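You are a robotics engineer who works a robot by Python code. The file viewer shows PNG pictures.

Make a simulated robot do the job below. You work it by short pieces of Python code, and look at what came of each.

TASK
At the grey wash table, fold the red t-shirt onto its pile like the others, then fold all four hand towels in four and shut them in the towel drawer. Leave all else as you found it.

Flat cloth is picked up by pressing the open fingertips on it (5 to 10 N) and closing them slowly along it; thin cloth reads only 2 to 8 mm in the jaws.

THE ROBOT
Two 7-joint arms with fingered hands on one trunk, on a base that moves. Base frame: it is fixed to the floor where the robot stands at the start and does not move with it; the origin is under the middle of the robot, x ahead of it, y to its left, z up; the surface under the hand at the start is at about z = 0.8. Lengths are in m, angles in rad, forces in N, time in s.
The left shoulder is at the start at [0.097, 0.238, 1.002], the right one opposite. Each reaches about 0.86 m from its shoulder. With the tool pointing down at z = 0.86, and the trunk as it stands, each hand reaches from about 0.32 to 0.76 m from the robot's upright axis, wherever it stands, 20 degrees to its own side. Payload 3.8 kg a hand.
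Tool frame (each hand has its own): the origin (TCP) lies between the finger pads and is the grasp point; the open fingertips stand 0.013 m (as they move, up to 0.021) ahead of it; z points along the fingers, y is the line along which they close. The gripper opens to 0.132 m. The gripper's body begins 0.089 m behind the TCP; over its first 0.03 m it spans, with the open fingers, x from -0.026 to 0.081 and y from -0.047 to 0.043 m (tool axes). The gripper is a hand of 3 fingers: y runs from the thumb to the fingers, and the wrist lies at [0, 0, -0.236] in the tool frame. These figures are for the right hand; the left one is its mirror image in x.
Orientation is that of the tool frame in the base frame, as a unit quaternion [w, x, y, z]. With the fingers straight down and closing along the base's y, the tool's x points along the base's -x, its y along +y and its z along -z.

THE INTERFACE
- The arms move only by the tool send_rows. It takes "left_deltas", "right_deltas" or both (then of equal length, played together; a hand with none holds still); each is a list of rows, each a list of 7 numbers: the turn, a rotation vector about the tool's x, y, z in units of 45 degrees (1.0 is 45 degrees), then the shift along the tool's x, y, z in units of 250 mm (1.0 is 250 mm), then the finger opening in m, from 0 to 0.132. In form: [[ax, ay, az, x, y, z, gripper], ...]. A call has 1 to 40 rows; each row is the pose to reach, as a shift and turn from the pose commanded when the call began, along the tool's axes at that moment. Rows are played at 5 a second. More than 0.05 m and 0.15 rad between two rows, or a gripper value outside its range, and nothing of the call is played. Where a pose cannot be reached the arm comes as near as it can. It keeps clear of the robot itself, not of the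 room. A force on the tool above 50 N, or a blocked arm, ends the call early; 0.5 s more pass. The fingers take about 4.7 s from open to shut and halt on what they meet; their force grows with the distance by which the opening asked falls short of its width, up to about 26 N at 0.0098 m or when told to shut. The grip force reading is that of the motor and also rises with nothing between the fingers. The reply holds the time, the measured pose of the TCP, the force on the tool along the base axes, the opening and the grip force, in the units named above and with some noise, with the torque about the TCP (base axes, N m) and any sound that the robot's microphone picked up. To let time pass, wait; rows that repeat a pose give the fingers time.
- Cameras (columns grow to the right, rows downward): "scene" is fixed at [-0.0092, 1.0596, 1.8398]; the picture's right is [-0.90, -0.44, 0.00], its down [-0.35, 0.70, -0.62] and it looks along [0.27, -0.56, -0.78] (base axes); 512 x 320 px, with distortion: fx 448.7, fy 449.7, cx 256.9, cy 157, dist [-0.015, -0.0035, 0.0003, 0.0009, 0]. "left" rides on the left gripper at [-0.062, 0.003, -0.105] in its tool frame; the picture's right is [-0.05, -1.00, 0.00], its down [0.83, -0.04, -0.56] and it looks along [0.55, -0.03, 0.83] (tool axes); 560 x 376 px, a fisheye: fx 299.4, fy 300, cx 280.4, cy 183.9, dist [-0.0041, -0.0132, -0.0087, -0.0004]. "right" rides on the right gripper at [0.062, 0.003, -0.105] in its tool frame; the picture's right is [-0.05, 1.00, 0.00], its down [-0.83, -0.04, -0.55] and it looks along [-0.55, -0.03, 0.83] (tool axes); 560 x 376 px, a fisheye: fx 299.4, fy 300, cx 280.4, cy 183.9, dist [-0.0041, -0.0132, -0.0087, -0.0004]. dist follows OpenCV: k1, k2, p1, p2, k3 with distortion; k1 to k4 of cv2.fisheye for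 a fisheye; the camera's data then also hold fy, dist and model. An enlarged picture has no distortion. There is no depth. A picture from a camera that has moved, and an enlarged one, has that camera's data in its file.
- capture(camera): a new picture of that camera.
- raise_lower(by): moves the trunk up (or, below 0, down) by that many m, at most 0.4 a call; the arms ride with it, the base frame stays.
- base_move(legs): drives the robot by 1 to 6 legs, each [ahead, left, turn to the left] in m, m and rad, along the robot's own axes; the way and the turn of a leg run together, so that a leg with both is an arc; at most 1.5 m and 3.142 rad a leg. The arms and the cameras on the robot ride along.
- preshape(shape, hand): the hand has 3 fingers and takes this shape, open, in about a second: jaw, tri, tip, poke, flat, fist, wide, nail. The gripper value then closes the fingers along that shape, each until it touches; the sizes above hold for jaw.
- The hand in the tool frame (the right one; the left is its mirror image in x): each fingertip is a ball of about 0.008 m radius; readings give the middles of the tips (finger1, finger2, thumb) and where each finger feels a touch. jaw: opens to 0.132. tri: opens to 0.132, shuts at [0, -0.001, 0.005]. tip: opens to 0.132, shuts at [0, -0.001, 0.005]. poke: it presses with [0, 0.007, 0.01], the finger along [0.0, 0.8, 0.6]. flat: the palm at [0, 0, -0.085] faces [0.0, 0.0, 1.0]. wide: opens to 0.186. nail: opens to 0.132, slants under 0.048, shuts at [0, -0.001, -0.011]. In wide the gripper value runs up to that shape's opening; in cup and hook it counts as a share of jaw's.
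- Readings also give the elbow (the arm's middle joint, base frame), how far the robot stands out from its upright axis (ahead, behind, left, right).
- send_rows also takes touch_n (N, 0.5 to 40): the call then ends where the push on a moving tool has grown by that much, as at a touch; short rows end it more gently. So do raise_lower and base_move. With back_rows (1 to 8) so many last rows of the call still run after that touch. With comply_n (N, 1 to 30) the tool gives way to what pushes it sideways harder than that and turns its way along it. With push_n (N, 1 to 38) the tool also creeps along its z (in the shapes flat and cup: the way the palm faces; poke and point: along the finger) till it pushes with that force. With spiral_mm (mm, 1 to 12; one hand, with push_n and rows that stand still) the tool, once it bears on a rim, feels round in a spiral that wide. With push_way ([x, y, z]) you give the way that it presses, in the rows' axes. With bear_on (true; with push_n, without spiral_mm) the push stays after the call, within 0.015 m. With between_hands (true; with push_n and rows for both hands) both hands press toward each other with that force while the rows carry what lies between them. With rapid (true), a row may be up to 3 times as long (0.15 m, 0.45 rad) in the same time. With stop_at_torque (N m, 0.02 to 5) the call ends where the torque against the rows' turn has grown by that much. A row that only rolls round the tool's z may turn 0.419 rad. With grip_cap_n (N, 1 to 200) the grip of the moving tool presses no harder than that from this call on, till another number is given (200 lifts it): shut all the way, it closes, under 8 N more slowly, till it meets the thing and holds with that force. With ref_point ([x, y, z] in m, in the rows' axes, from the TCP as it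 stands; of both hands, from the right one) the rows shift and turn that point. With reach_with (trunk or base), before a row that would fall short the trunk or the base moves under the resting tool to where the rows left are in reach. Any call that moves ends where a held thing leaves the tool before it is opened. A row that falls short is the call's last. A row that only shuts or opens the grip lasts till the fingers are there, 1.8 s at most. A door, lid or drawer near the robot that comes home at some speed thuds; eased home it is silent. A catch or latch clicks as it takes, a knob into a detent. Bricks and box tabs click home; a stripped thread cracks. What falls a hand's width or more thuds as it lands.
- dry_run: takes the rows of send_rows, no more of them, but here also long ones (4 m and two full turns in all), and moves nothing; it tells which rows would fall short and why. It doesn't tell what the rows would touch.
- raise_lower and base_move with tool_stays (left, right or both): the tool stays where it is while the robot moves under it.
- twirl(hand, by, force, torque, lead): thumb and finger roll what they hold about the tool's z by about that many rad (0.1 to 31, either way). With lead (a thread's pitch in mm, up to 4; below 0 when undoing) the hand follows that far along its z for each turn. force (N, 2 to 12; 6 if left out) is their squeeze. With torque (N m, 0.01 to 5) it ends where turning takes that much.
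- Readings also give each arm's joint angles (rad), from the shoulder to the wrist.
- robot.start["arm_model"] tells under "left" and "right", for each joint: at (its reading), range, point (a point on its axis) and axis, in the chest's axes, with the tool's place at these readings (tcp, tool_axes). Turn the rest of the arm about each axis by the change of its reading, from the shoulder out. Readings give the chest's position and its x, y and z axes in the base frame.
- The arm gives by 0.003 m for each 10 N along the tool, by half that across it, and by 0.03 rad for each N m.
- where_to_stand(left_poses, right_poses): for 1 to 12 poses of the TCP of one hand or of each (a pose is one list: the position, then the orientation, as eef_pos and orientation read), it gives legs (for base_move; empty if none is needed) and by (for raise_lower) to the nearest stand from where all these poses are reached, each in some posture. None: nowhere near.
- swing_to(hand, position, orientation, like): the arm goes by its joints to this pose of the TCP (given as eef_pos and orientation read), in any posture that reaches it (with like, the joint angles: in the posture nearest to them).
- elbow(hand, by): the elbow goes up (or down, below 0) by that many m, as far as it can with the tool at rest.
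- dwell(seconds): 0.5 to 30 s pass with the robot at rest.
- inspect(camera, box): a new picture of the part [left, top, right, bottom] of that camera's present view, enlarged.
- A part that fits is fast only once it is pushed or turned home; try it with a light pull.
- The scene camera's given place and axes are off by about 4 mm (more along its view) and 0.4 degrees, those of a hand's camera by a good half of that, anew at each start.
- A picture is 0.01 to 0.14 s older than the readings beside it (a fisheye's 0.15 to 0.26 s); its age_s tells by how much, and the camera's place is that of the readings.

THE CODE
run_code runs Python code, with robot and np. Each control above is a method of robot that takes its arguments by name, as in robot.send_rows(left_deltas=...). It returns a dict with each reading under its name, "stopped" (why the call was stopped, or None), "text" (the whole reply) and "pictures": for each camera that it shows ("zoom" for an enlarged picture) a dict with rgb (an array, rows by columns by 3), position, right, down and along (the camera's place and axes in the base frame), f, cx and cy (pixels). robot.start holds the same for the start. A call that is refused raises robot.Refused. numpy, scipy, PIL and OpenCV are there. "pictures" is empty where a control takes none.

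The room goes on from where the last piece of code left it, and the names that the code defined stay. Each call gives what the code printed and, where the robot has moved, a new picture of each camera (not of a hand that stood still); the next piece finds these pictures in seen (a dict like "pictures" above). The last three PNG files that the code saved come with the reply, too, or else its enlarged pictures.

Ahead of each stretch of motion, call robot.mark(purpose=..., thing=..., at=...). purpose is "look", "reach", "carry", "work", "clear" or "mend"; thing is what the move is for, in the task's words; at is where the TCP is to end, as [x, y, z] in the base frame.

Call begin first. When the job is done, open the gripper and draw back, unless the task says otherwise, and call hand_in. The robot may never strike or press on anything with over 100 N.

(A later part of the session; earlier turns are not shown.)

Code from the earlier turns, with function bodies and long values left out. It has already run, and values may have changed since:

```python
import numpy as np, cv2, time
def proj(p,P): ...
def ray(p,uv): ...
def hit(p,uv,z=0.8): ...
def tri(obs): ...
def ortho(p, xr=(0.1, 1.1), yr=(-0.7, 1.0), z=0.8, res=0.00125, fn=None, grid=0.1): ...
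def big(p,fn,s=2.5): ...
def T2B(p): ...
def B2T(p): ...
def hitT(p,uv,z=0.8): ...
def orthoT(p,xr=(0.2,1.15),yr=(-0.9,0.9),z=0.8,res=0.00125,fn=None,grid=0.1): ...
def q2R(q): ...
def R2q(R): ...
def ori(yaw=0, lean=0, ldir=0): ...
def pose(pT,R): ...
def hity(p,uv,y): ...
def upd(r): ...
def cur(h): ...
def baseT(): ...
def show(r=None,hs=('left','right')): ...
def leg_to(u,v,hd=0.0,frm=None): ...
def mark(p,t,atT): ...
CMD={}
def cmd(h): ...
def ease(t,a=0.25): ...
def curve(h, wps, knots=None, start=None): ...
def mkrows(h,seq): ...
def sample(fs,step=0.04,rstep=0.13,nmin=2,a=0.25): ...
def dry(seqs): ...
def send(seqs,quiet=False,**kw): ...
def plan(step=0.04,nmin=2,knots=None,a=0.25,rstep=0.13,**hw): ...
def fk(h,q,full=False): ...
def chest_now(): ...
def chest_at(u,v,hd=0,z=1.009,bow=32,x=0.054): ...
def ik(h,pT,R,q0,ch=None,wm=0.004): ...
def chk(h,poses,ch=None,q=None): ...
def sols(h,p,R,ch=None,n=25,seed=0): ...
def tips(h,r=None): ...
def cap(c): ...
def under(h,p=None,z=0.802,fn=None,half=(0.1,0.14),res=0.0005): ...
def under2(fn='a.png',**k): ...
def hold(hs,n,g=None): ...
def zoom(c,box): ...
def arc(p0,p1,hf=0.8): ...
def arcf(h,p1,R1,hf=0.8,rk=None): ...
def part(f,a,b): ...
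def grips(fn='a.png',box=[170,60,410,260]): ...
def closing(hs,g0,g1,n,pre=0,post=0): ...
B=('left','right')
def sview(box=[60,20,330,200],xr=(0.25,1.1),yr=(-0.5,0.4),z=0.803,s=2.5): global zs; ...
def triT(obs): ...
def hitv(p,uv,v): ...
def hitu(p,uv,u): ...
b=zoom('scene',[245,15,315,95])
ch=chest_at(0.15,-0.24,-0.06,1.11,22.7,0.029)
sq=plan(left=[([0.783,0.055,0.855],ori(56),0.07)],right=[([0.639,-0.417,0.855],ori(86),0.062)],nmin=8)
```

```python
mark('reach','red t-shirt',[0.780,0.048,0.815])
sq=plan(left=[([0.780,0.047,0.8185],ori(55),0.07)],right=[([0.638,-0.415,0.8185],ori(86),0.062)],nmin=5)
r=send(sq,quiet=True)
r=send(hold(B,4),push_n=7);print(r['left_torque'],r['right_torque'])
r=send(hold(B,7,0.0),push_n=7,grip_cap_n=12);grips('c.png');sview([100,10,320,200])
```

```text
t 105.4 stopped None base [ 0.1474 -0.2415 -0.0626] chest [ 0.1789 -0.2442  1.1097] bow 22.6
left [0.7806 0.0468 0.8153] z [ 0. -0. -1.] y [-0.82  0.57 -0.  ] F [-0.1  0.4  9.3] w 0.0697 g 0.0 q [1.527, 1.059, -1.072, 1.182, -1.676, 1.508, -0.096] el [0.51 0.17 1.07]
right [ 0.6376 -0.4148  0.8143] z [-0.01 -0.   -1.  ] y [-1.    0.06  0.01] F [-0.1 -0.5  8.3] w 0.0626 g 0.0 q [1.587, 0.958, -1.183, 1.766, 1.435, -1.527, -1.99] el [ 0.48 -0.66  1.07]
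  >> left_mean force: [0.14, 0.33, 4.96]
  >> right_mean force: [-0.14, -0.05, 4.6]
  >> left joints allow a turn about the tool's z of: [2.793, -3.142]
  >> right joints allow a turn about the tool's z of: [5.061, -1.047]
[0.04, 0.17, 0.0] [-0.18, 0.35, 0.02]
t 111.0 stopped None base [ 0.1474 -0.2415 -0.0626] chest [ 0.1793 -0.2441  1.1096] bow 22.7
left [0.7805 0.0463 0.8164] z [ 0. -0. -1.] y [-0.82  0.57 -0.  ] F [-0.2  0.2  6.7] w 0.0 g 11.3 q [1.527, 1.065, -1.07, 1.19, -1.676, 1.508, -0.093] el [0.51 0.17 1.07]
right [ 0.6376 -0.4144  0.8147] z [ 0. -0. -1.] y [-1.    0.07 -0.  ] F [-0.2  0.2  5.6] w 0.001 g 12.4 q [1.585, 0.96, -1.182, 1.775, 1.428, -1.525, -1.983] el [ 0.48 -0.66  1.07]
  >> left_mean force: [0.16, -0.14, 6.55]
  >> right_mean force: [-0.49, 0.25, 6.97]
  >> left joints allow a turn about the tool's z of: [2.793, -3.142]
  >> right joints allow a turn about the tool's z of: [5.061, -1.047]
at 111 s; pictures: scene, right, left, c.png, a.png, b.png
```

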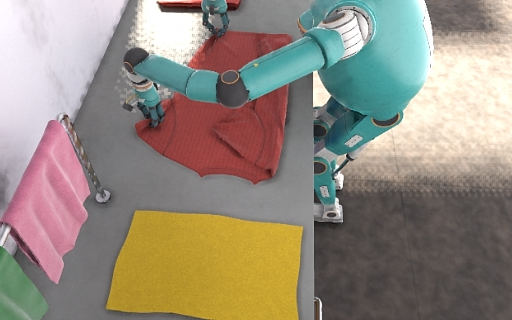

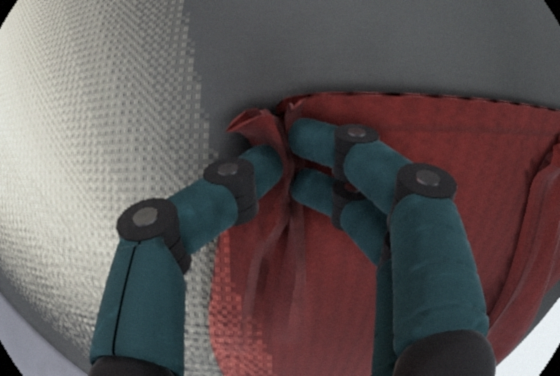

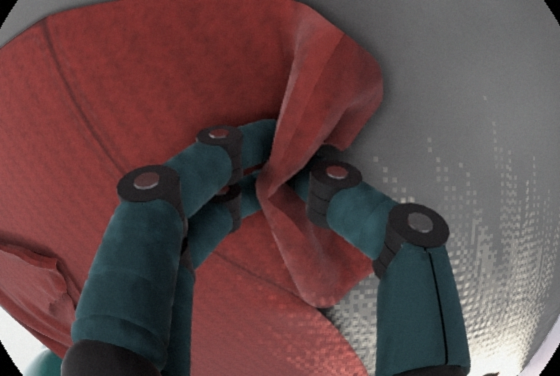

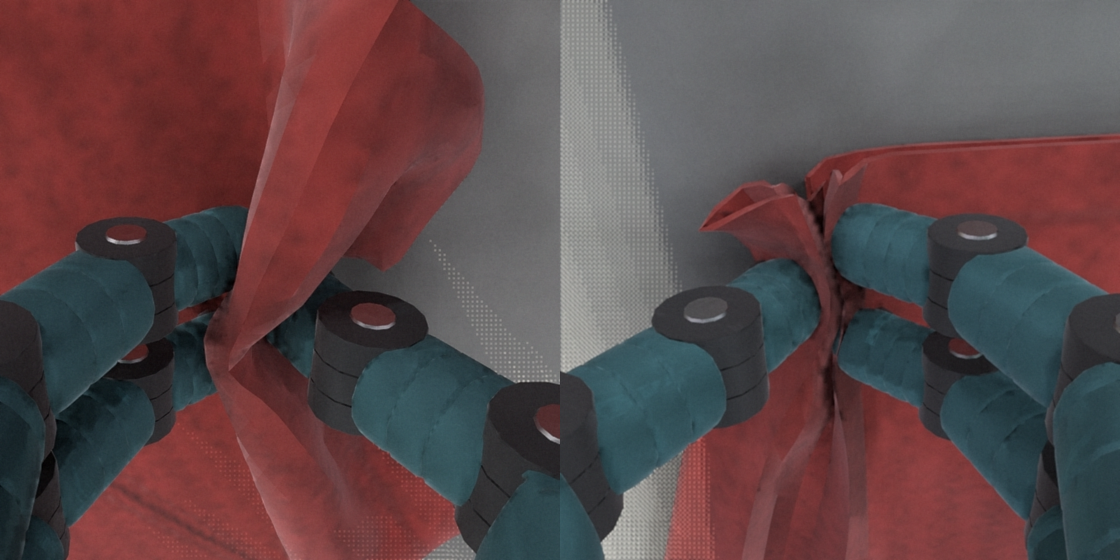

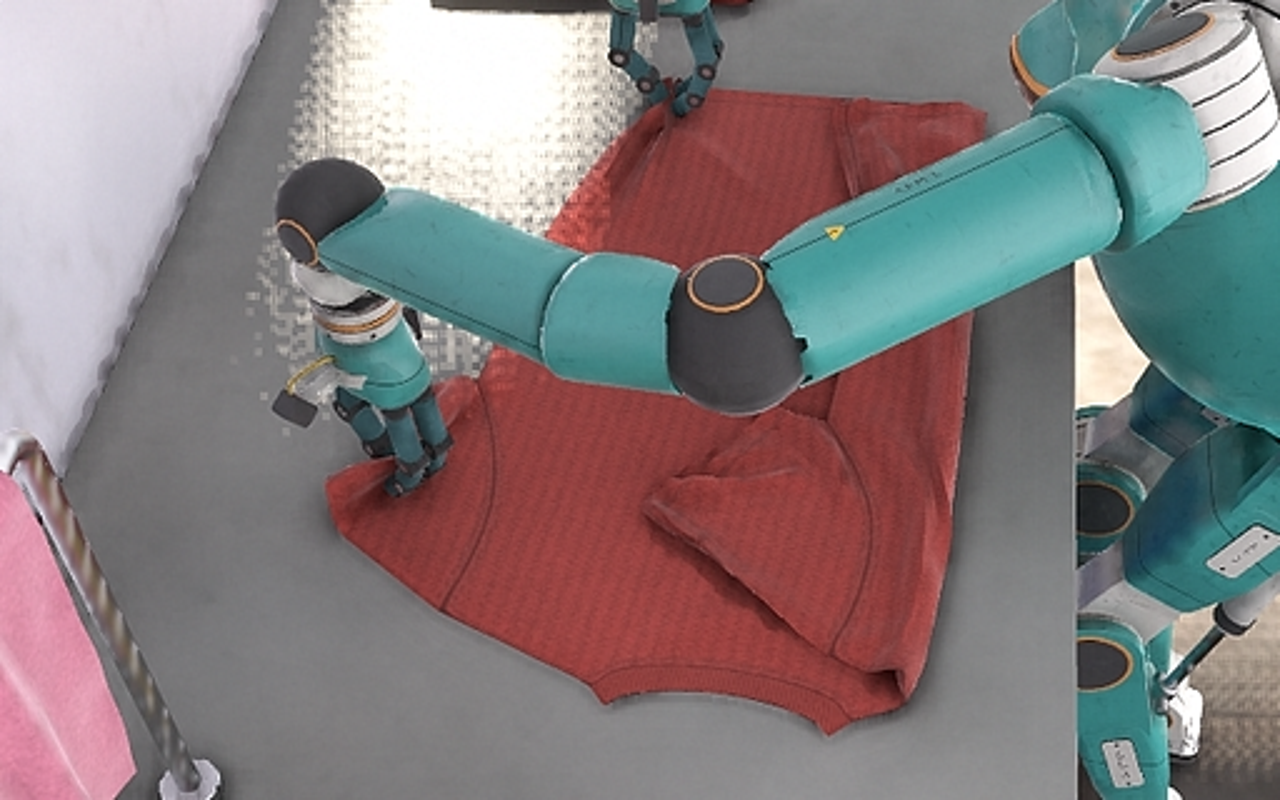

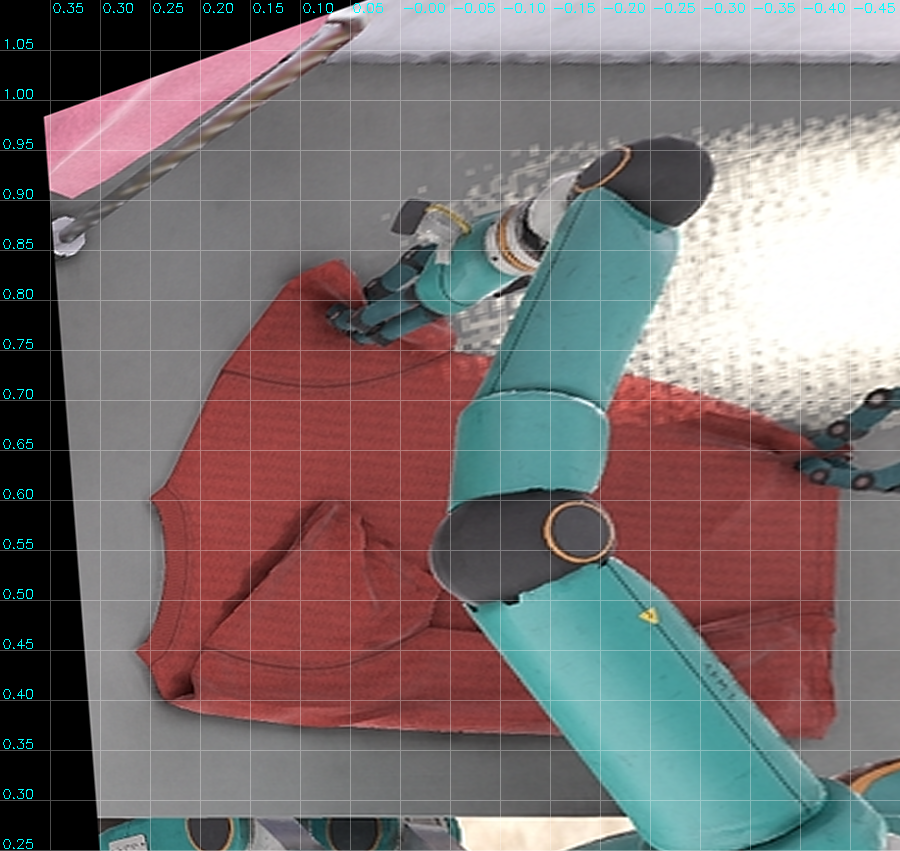

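```python
mark('work','red t-shirt',[0.545,0.062,0.832])
sq=plan(left=[([0.755,0.05,0.852],ori(62,0),None),([0.668,0.056,0.897],ori(86,8),None),([0.59,0.06,0.868],ori(106,14),None)],
        right=[([0.637,-0.414,0.826],ori(86,4),None),([0.630,-0.413,0.836],ori(86,18),None),([0.620,-0.412,0.833],ori(86,30),None)],step=0.022,knots=[0.2,0.62,1])
print(len(sq['left']),dry(sq));r=send(sq);sview([130,10,320,200])
```

```text
16 every row is in reach
t 114.6 stopped None base [ 0.1474 -0.2415 -0.0626] chest [ 0.1801 -0.2441  1.1095] bow 22.7
left [0.5901 0.0607 0.8644] z [ 0.24 -0.01 -0.97] y [-0.93 -0.27 -0.23] F [ 0.3 -0.2  0. ] w 0.0 g 12.1 q [1.206, 1.738, -0.916, 2.307, -1.744, 1.211, 1.335] el [0.35 0.29 1.16]
right [ 0.6202 -0.4128  0.8304] z [ 0.5   0.   -0.87] y [-0.86  0.07 -0.5 ] F [0.1 0.4 1. ] w 0.0008 g 12.3 q [1.475, 1.1, -1.22, 2.29, 0.812, -1.452, -1.564] el [ 0.44 -0.7   1.06]
  >> left joints allow a turn about the tool's z of: [4.363, -1.571]
  >> right joints allow a turn about the tool's z of: [5.411, -2.269]
at 115 s; pictures: scene, right, left, a.png, b.png
```

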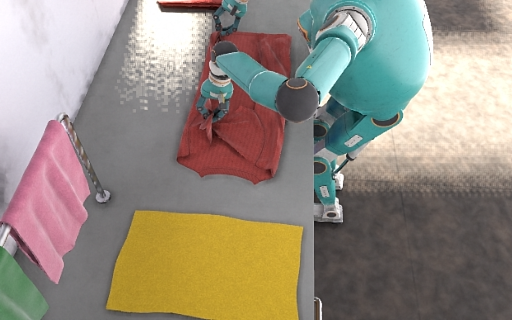

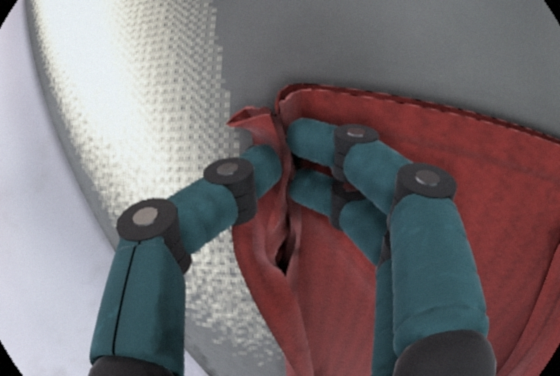

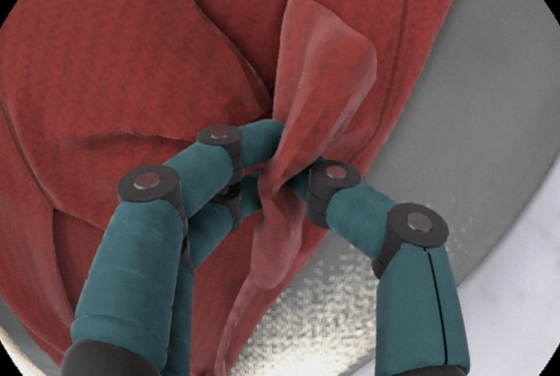

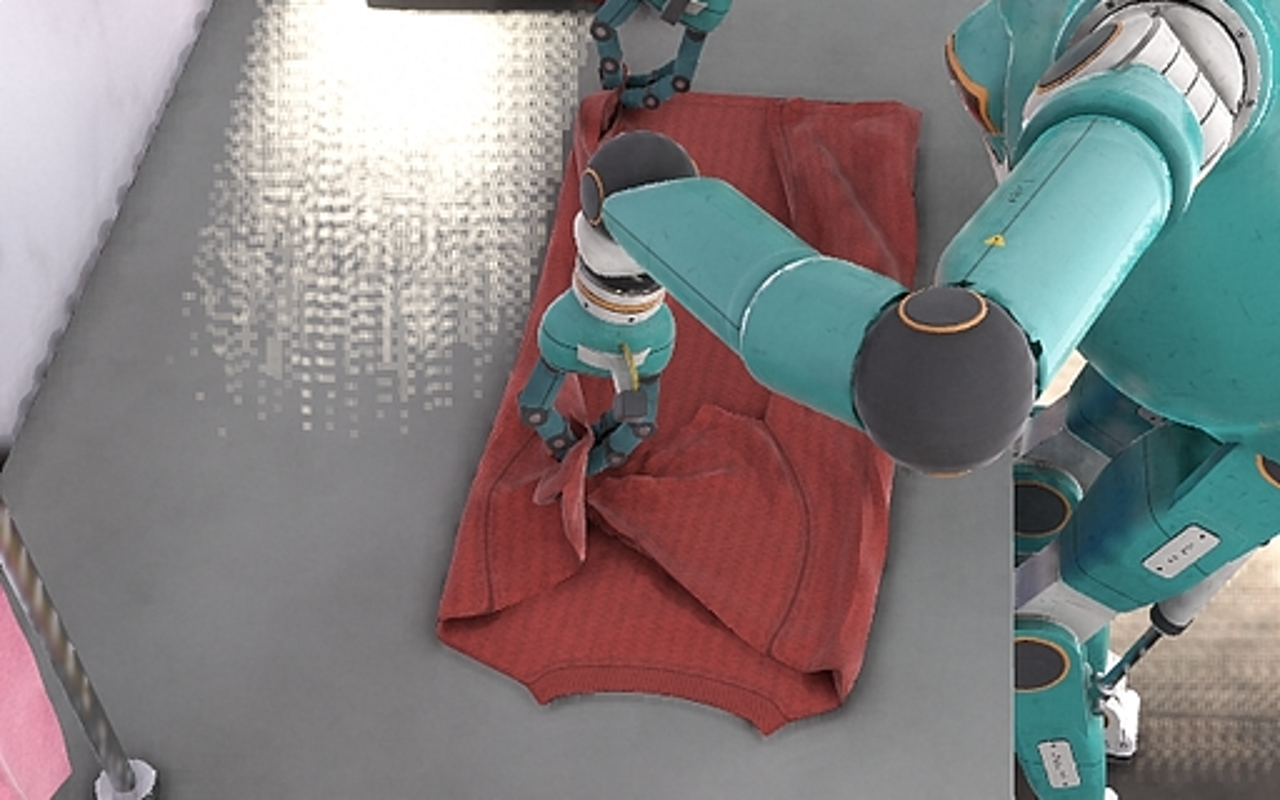

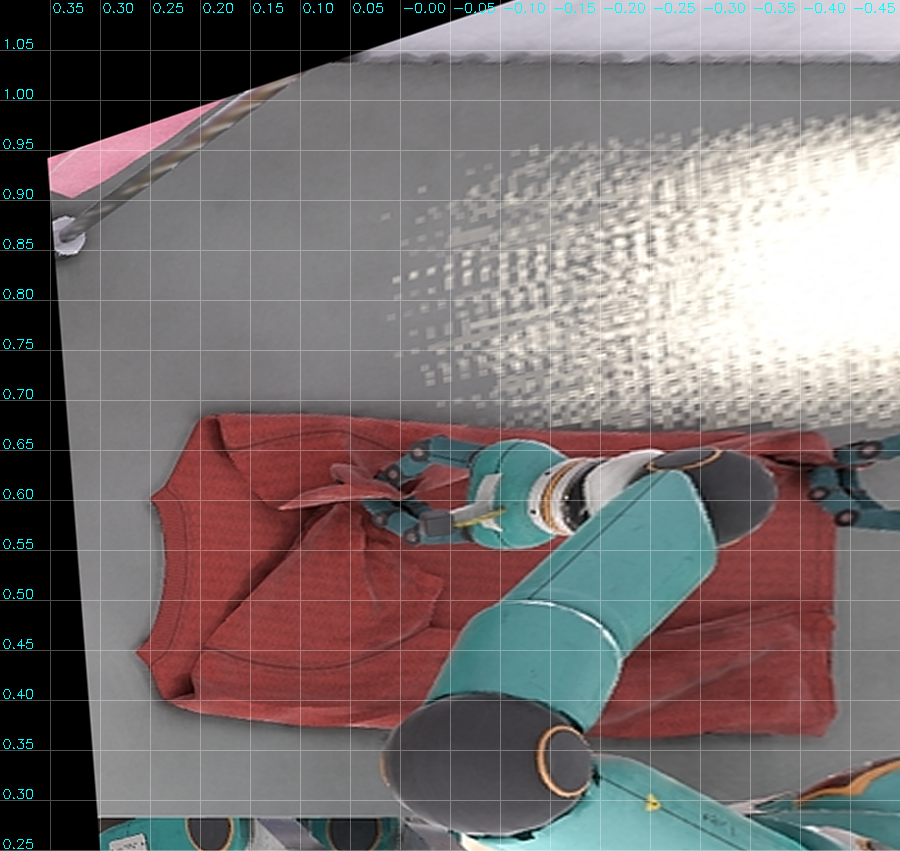

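```python
sq=plan(left=[([0.54,0.062,0.838],ori(114,12),None)],right=[([0.588,-0.411,0.831],ori(86,35),None)],step=0.016)
print(len(sq['left']),dry(sq));r=send(sq);sview([130,10,320,200])
```

```text
5 every row is in reach
t 116.4 stopped None base [ 0.1474 -0.2416 -0.0626] chest [ 0.1802 -0.2442  1.1094] bow 22.7
left [0.5395 0.0627 0.8374] z [ 0.21  0.01 -0.98] y [-0.89 -0.41 -0.19] F [ 0.5 -0.2  0.1] w 0.0 g 11.7 q [1.107, 1.808, -0.948, 2.45, -1.834, 1.143, 1.581] el [0.33 0.29 1.17]
right [ 0.5891 -0.4114  0.8279] z [ 0.58  0.   -0.82] y [-0.82  0.07 -0.57] F [-0.8  0.4  0.6] w 0.0009 g 11.9 q [1.419, 1.101, -1.258, 2.44, 0.63, -1.534, -1.443] el [ 0.43 -0.71  1.05]
  >> left joints allow a turn about the tool's z of: [4.538, -1.396]
  >> right joints allow a turn about the tool's z of: [5.236, -2.443]
at 117 s; pictures: scene, right, left, a.png, b.png
```

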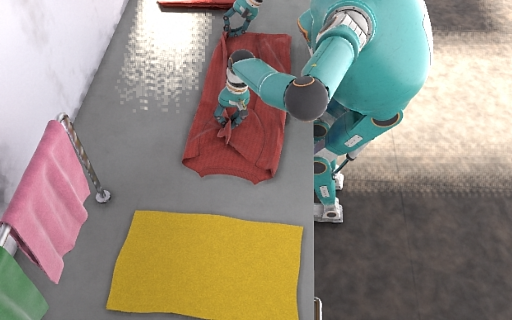

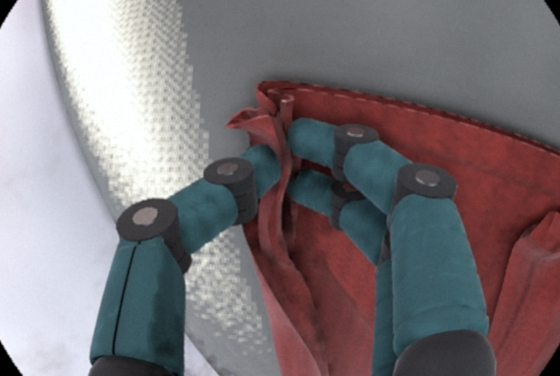

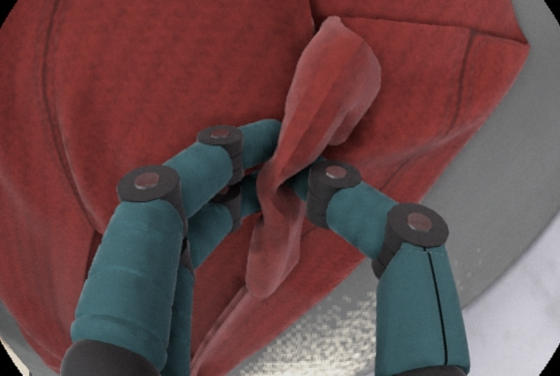

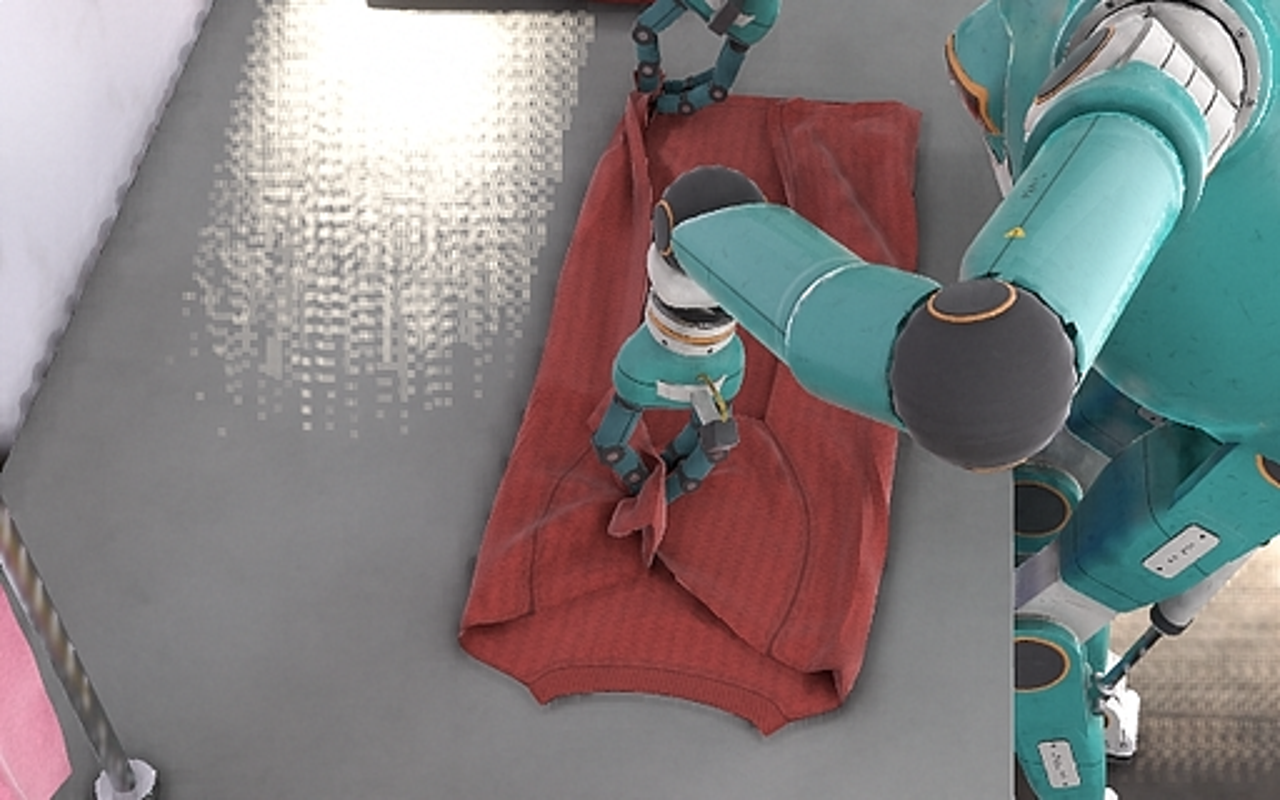

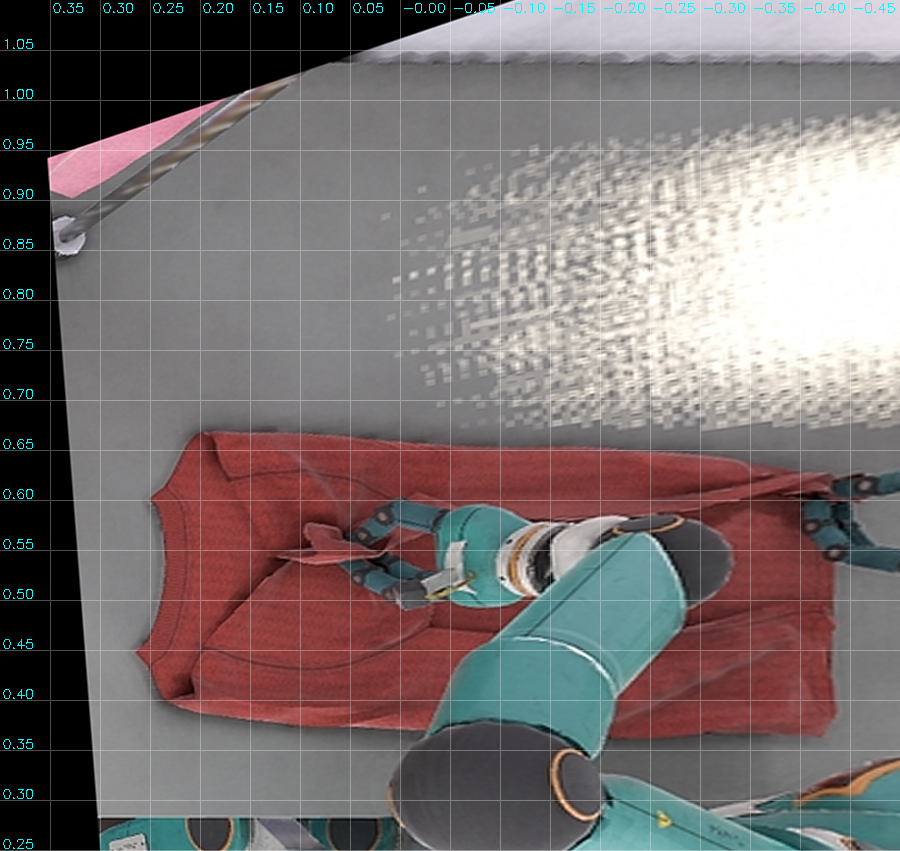

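```python
mark('clear','red t-shirt',[0.455,0.03,0.88])
sq=plan(left=[([0.537,0.061,0.835],ori(114,6),0.03),([0.455,0.030,0.834],ori(114,-14),0.035),([0.44,0.03,0.875],ori(108,-15),0.05)],
        right=[([0.596,-0.411,0.829],ori(86,25),0.03),([0.575,-0.411,0.84],ori(86,15),0.04),([0.565,-0.39,0.90],ori(80,5),0.055)],step=0.02,nmin=20,knots=[0.36,0.8,1],a=0.12)
print(len(sq['left']),dry(sq));r=send(sq);sview([130,10,320,200])
```

```text
22 every row is in reach
t 121.5 stopped None base [ 0.1474 -0.2415 -0.0626] chest [ 0.1796 -0.244   1.111 ] bow 22.5
left [0.44   0.0301 0.8745] z [-0.26  0.01 -0.97] y [-0.92 -0.31  0.24] F [ 0.3 -0.1 -0.4] w 0.0485 g 0.0 q [1.276, 1.709, -0.941, 2.452, -1.307, 1.489, 1.459] el [0.36 0.29 1.16]
right [ 0.5647 -0.3899  0.8997] z [ 0.09 -0.   -1.  ] y [-0.98  0.17 -0.09] F [0.2 0.5 0.2] w 0.055 g 0.0 q [1.677, 1.044, -1.079, 2.152, 1.506, -1.646, -1.559] el [ 0.47 -0.68  1.11]
  >> left joints allow a turn about the tool's z of: [4.363, -1.571]
  >> right joints allow a turn about the tool's z of: [4.538, -1.396]
at 121 s; pictures: scene, right, left, a.png, b.png
```

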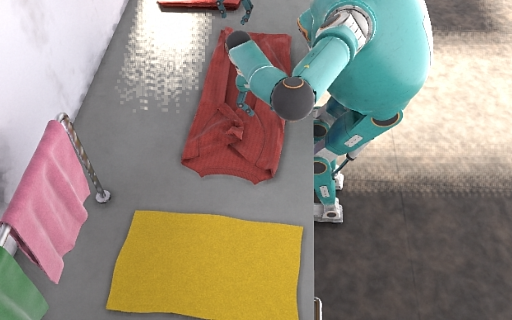

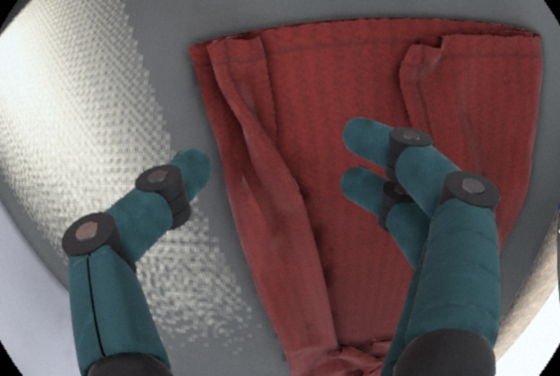

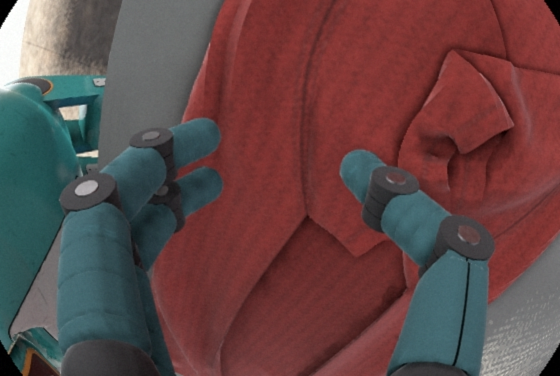

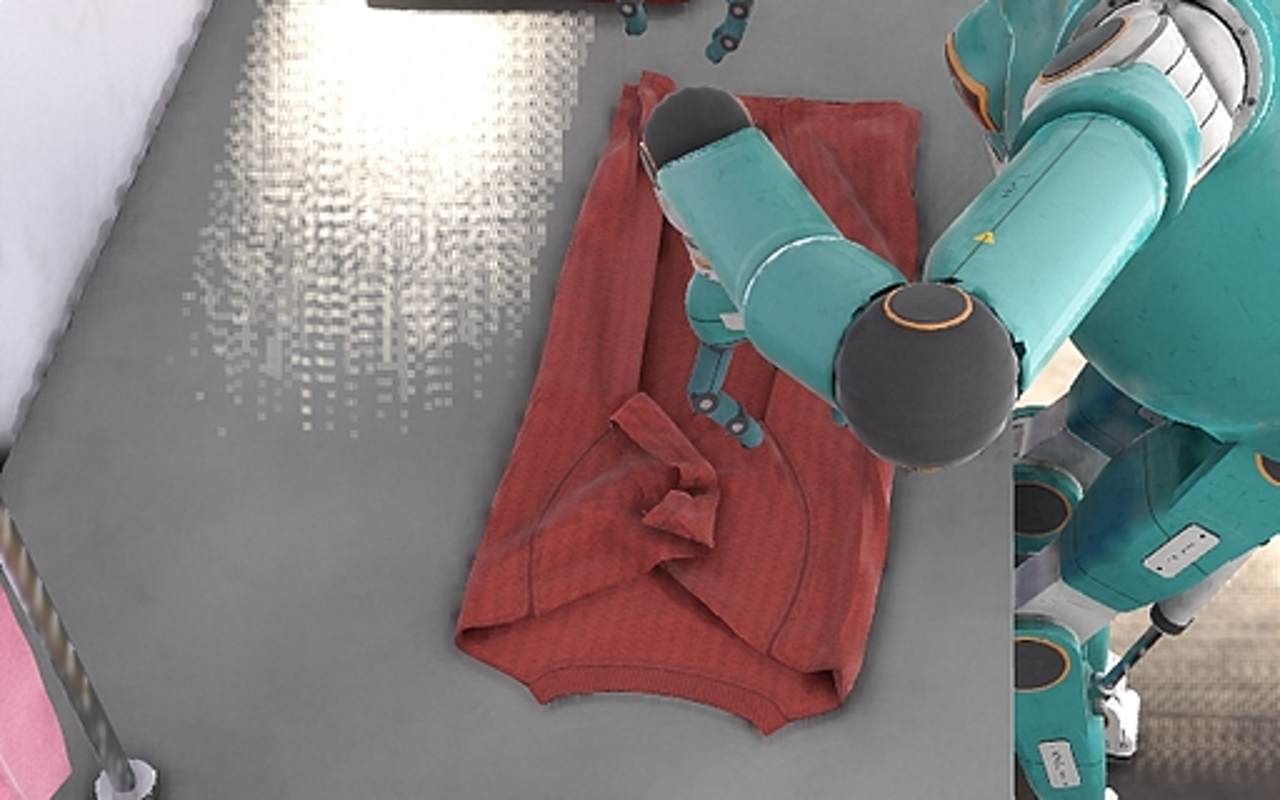

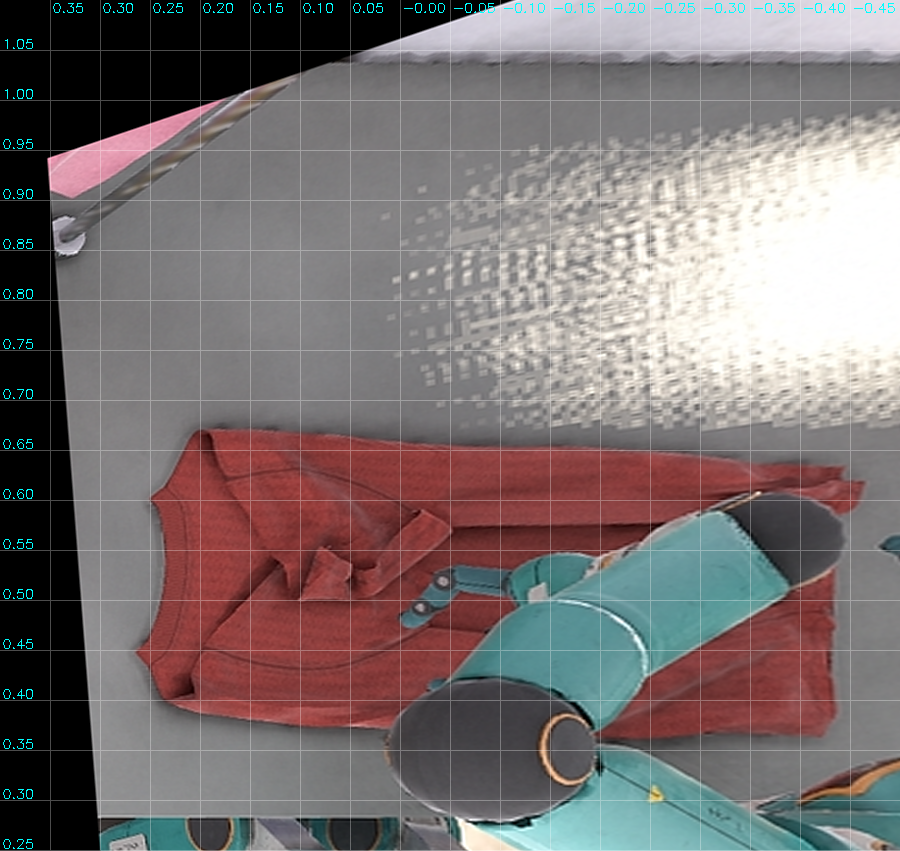

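```python
pr_=cap('right');orthoT(pr_,xr=(0.3,0.7),yr=(-0.52,-0.1),z=0.808,res=0.0005,fn='a.png',grid=0.02)
RH=ori(-3)
sq=plan(left=[([0.52,-0.05,0.92],ori(75,-5),0.058),([0.59,-0.28,0.91],ori(25),0.058),([0.598,-0.398,0.85],RH,0.058)],
        right=[([0.52,-0.40,0.905],ori(60),0.058),([0.44,-0.40,0.885],ori(15),0.058),([0.43,-0.392,0.85],RH,0.058)],knots=[0.25,0.7,1])
print(len(sq['left']),dry(sq))
for b in [(0.147,-0.2415,-0.0626),(0.10,-0.27,-0.06),(0.10,-0.1,0)]:
    ch=chest_at(*b,1.11,22.7,0.029);print(b)
    vs=(-0.395,-0.21) if b[1]<-0.2 else (-0.06,0.11)
    zz=(0.815,0.99) if b[1]<-0.2 else (0.99,0.83)
    chk('left',[([0.61,v,z],RH) for v,z in zip(vs,zz)],ch,q=[1.6,0.6,-1,1.3,-1.6,1.5,-0.5])
    chk('right',[([0.44,v,z],RH) for v,z in zip(vs,zz)],ch,q=[1.6,1.0,-1.2,2.2,1.5,-1.5,-0.2])
```

```text
25 right hand would fall short: row 19, 20, 21, 22 (row 19: joint 3, 4 at its end (1 is at the shoulder); short by 0.007 m and 0.052 rad; the last pose is in reach with the trunk moved by -0.05 m; with reach_with the robot looks for a place from which the rows are in reach)
(0.147, -0.2415, -0.0626)
left [ 0.61  -0.395  0.815] e0.0000 [ 1.89  0.25 -1.36  1.24 -1.65  1.47 -0.17] el [ 0.54 -0.1   1.08]
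left [ 0.61 -0.21  0.99] e0.0000 [ 2.18  0.93 -1.41  1.79 -1.25  1.54 -0.23] el [0.53 0.08 1.23]
right [ 0.44  -0.395  0.815] e0.0002 [ 1.61  1.08 -1.35  2.48  1.35 -1.47  0.19] el [ 0.45 -0.69  1.09]
right [ 0.44 -0.21  0.99] e0.0000 [ 2.25  0.59 -1.25  2.06  1.91 -1.52  0.39] el [ 0.51 -0.5   1.23]
(0.1, -0.27, -0.06)
left [ 0.61  -0.395  0.815] e0.0000 [ 1.87  0.29 -1.35  1.14 -1.65  1.48 -0.33] el [ 0.5  -0.12  1.08]
left [ 0.61 -0.21  0.99] e0.0000 [ 2.16  0.95 -1.44  1.65 -1.27  1.56 -0.41] el [0.48 0.06 1.22]
right [ 0.44  -0.395  0.815] e0.0001 [ 1.69  0.99 -1.38  2.3   1.4  -1.44  0.11] el [ 0.43 -0.69  1.09]
right [ 0.44 -0.21  0.99] e0.0000 [ 2.26  0.53 -1.3   1.85  1.9  -1.53  0.24] el [ 0.47 -0.51  1.23]
(0.1, -0.1, 0)
left [ 0.61 -0.06  0.99] e0.0000 [ 2.13  0.8  -1.36  1.54 -1.31  1.61 -0.41] el [0.48 0.21 1.21]
left [0.61 0.11 0.83] e0.0000 [ 1.82  1.17 -1.52  1.77 -1.52  1.3  -0.63] el [0.43 0.33 1.14]
right [ 0.44 -0.06  0.99] e0.0000 [ 2.22  0.65 -1.29  1.96  1.9  -1.54  0.28] el [ 0.48 -0.36  1.23]
right [0.44 0.11 0.83] e0.0000 [ 2.12  0.04 -1.52  1.36  1.68 -1.33  0.22] el [ 0.46 -0.18  1.13]
at 121 s; pictures: scene, a.png
```

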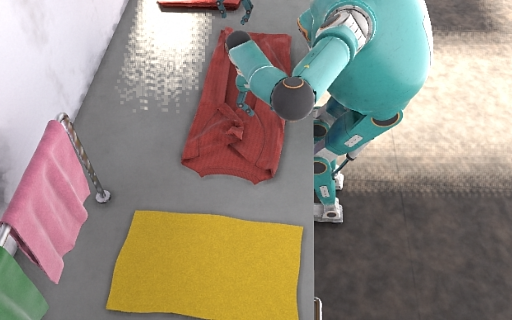

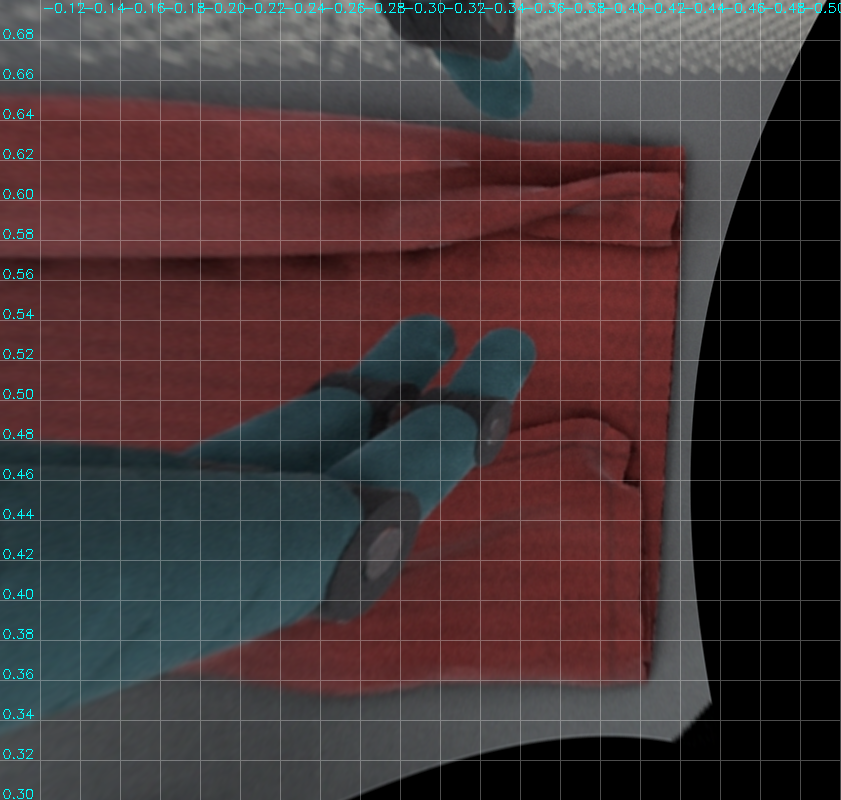

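```python
mark('reach','red t-shirt',[0.425,-0.378,0.85])
r=upd(robot.base_move(legs=[leg_to(0.095,-0.265,-0.06)]));CMD.clear();show()
sq=plan(left=[([0.47,-0.06,0.91],ori(75,-5),0.056),([0.585,-0.28,0.90],ori(25),0.056),([0.597,-0.397,0.85],RH,0.056)],
        right=[([0.485,-0.405,0.90],ori(60),0.056),([0.435,-0.385,0.88],ori(15),0.056),([0.425,-0.378,0.85],RH,0.056)],knots=[0.25,0.7,1])
t=dry(sq);print(len(sq['left']),t)
if 'every row' in t: r=send(sq);under2('a.png')
```

```text
t 123.0 stopped None base [ 0.0954 -0.2627 -0.0616] chest [ 0.1279 -0.2663  1.1107] bow 22.6
left [0.3871 0.0084 0.8739] z [-0.26  0.01 -0.97] y [-0.92 -0.31  0.24] F [ 0.5 -0.1 -0.2] w 0.0485 g 0.1 q [1.274, 1.709, -0.941, 2.45, -1.304, 1.489, 1.456] el [0.31 0.26 1.16]
right [ 0.5132 -0.4109  0.8995] z [ 0.08 -0.   -1.  ] y [-0.98  0.17 -0.08] F [0.1 0.4 0.1] w 0.0551 g 0.1 q [1.677, 1.04, -1.08, 2.149, 1.51, -1.648, -1.56] el [ 0.42 -0.7   1.11]
25 every row is in reach
t 128.2 stopped None base [ 0.0953 -0.2628 -0.0616] chest [ 0.1273 -0.2666  1.1105] bow 22.6
left [ 0.5963 -0.3971  0.8505] z [-0. -0. -1.] y [ 0.05  1.   -0.  ] F [ 0.4 -0.1  0. ] w 0.0555 g 0.1 q [1.848, 0.283, -1.194, 1.183, -1.726, 1.614, -0.286] el [ 0.5  -0.12  1.08]
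right [ 0.4248 -0.3788  0.8498] z [ 0. -0. -1.] y [ 0.06  1.   -0.  ] F [0.5 0.4 0.4] w 0.0555 g 0.0 q [1.597, 0.93, -1.155, 2.342, 1.45, -1.635, 0.169] el [ 0.43 -0.68  1.07]
  >> left joints allow a turn about the tool's z of: [2.618, -3.316]
  >> right joints allow a turn about the tool's z of: [2.793, -3.142]
at 128 s; pictures: scene, right, left, a.png
```

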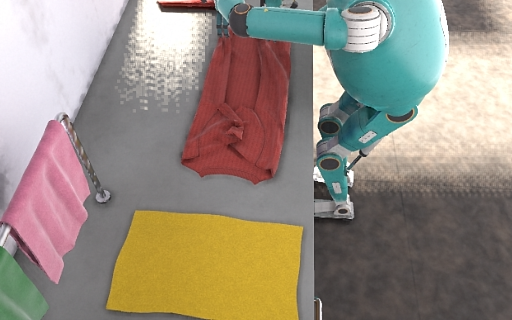

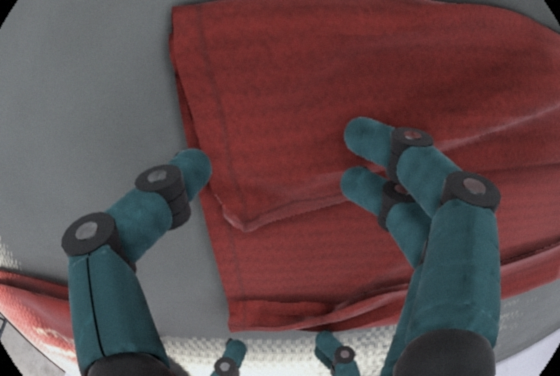

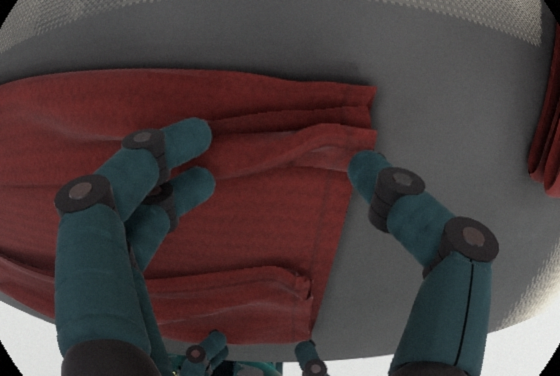

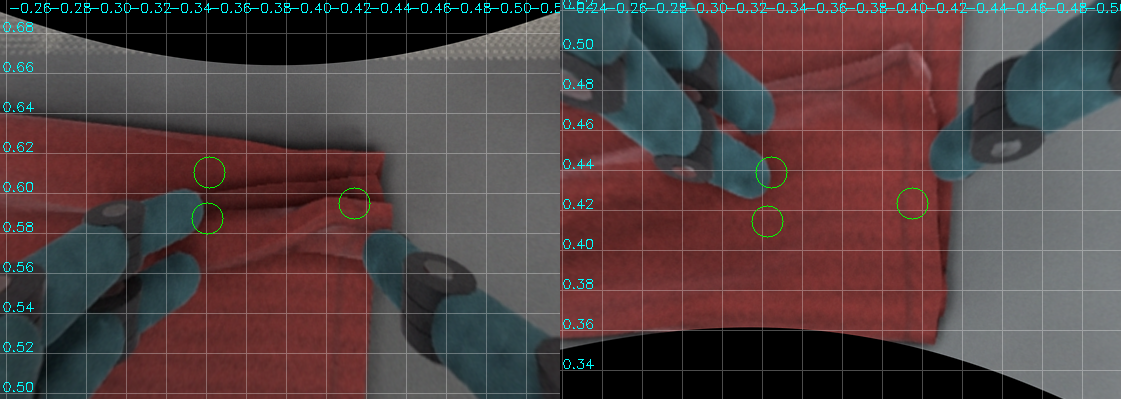

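```python
def pinch(hs,f=7,cap_n=12,n0=5,n1=5):
    r=send(hold(hs,n0),push_n=f,quiet=True)
    for h in hs: print(h,'z',r[h+'_eef_pos'][2],'F',r[h+'_contact_force'],'T',B2T(np.array(r[h+'_torque'])).round(2))
    return send(hold(hs,n1,0.0),push_n=f,grip_cap_n=cap_n)
mark('reach','red t-shirt',[0.425,-0.378,0.818])
sq=plan(left=[([0.597,-0.395,0.824],RH,0.058)],right=[([0.425,-0.379,0.8215],RH,0.058)],nmin=4)
r=send(sq,quiet=True);r=pinch(B);grips('c.png');sview([130,0,320,190])
```

```text
left z 0.8203 F [1.3, -0.5, 6.3] T [0.04 0.06 0.01]
right z 0.8173 F [0.0, 0.4, 8.7] T [-0.2   0.03 -0.04]
t 135.4 stopped None base [ 0.0953 -0.2628 -0.0616] chest [ 0.1266 -0.2663  1.1106] bow 22.5
left [ 0.5961 -0.3952  0.8208] z [-0.   -0.01 -1.  ] y [ 0.05  1.   -0.01] F [0.3 0.7 8.2] w 0.0043 g 12.2 q [1.806, 0.274, -1.223, 1.176, -1.756, 1.566, -0.293] el [ 0.5  -0.11  1.06]
right [ 0.4242 -0.3788  0.8171] z [ 0. -0. -1.] y [ 0.05  1.   -0.  ] F [0.5 1.2 5.3] w 0.0042 g 12.2 q [1.534, 0.915, -1.21, 2.325, 1.347, -1.602, 0.152] el [ 0.42 -0.68  1.05]
  >> left_mean force: [0.08, 0.7, 6.57]
  >> right_mean force: [-0.11, 0.2, 6.15]
  >> left joints allow a turn about the tool's z of: [2.618, -3.316]
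  >> right joints allow a turn about the tool's z of: [2.967, -3.142]
at 135 s; pictures: scene, right, left, c.png, a.png, b.png
```

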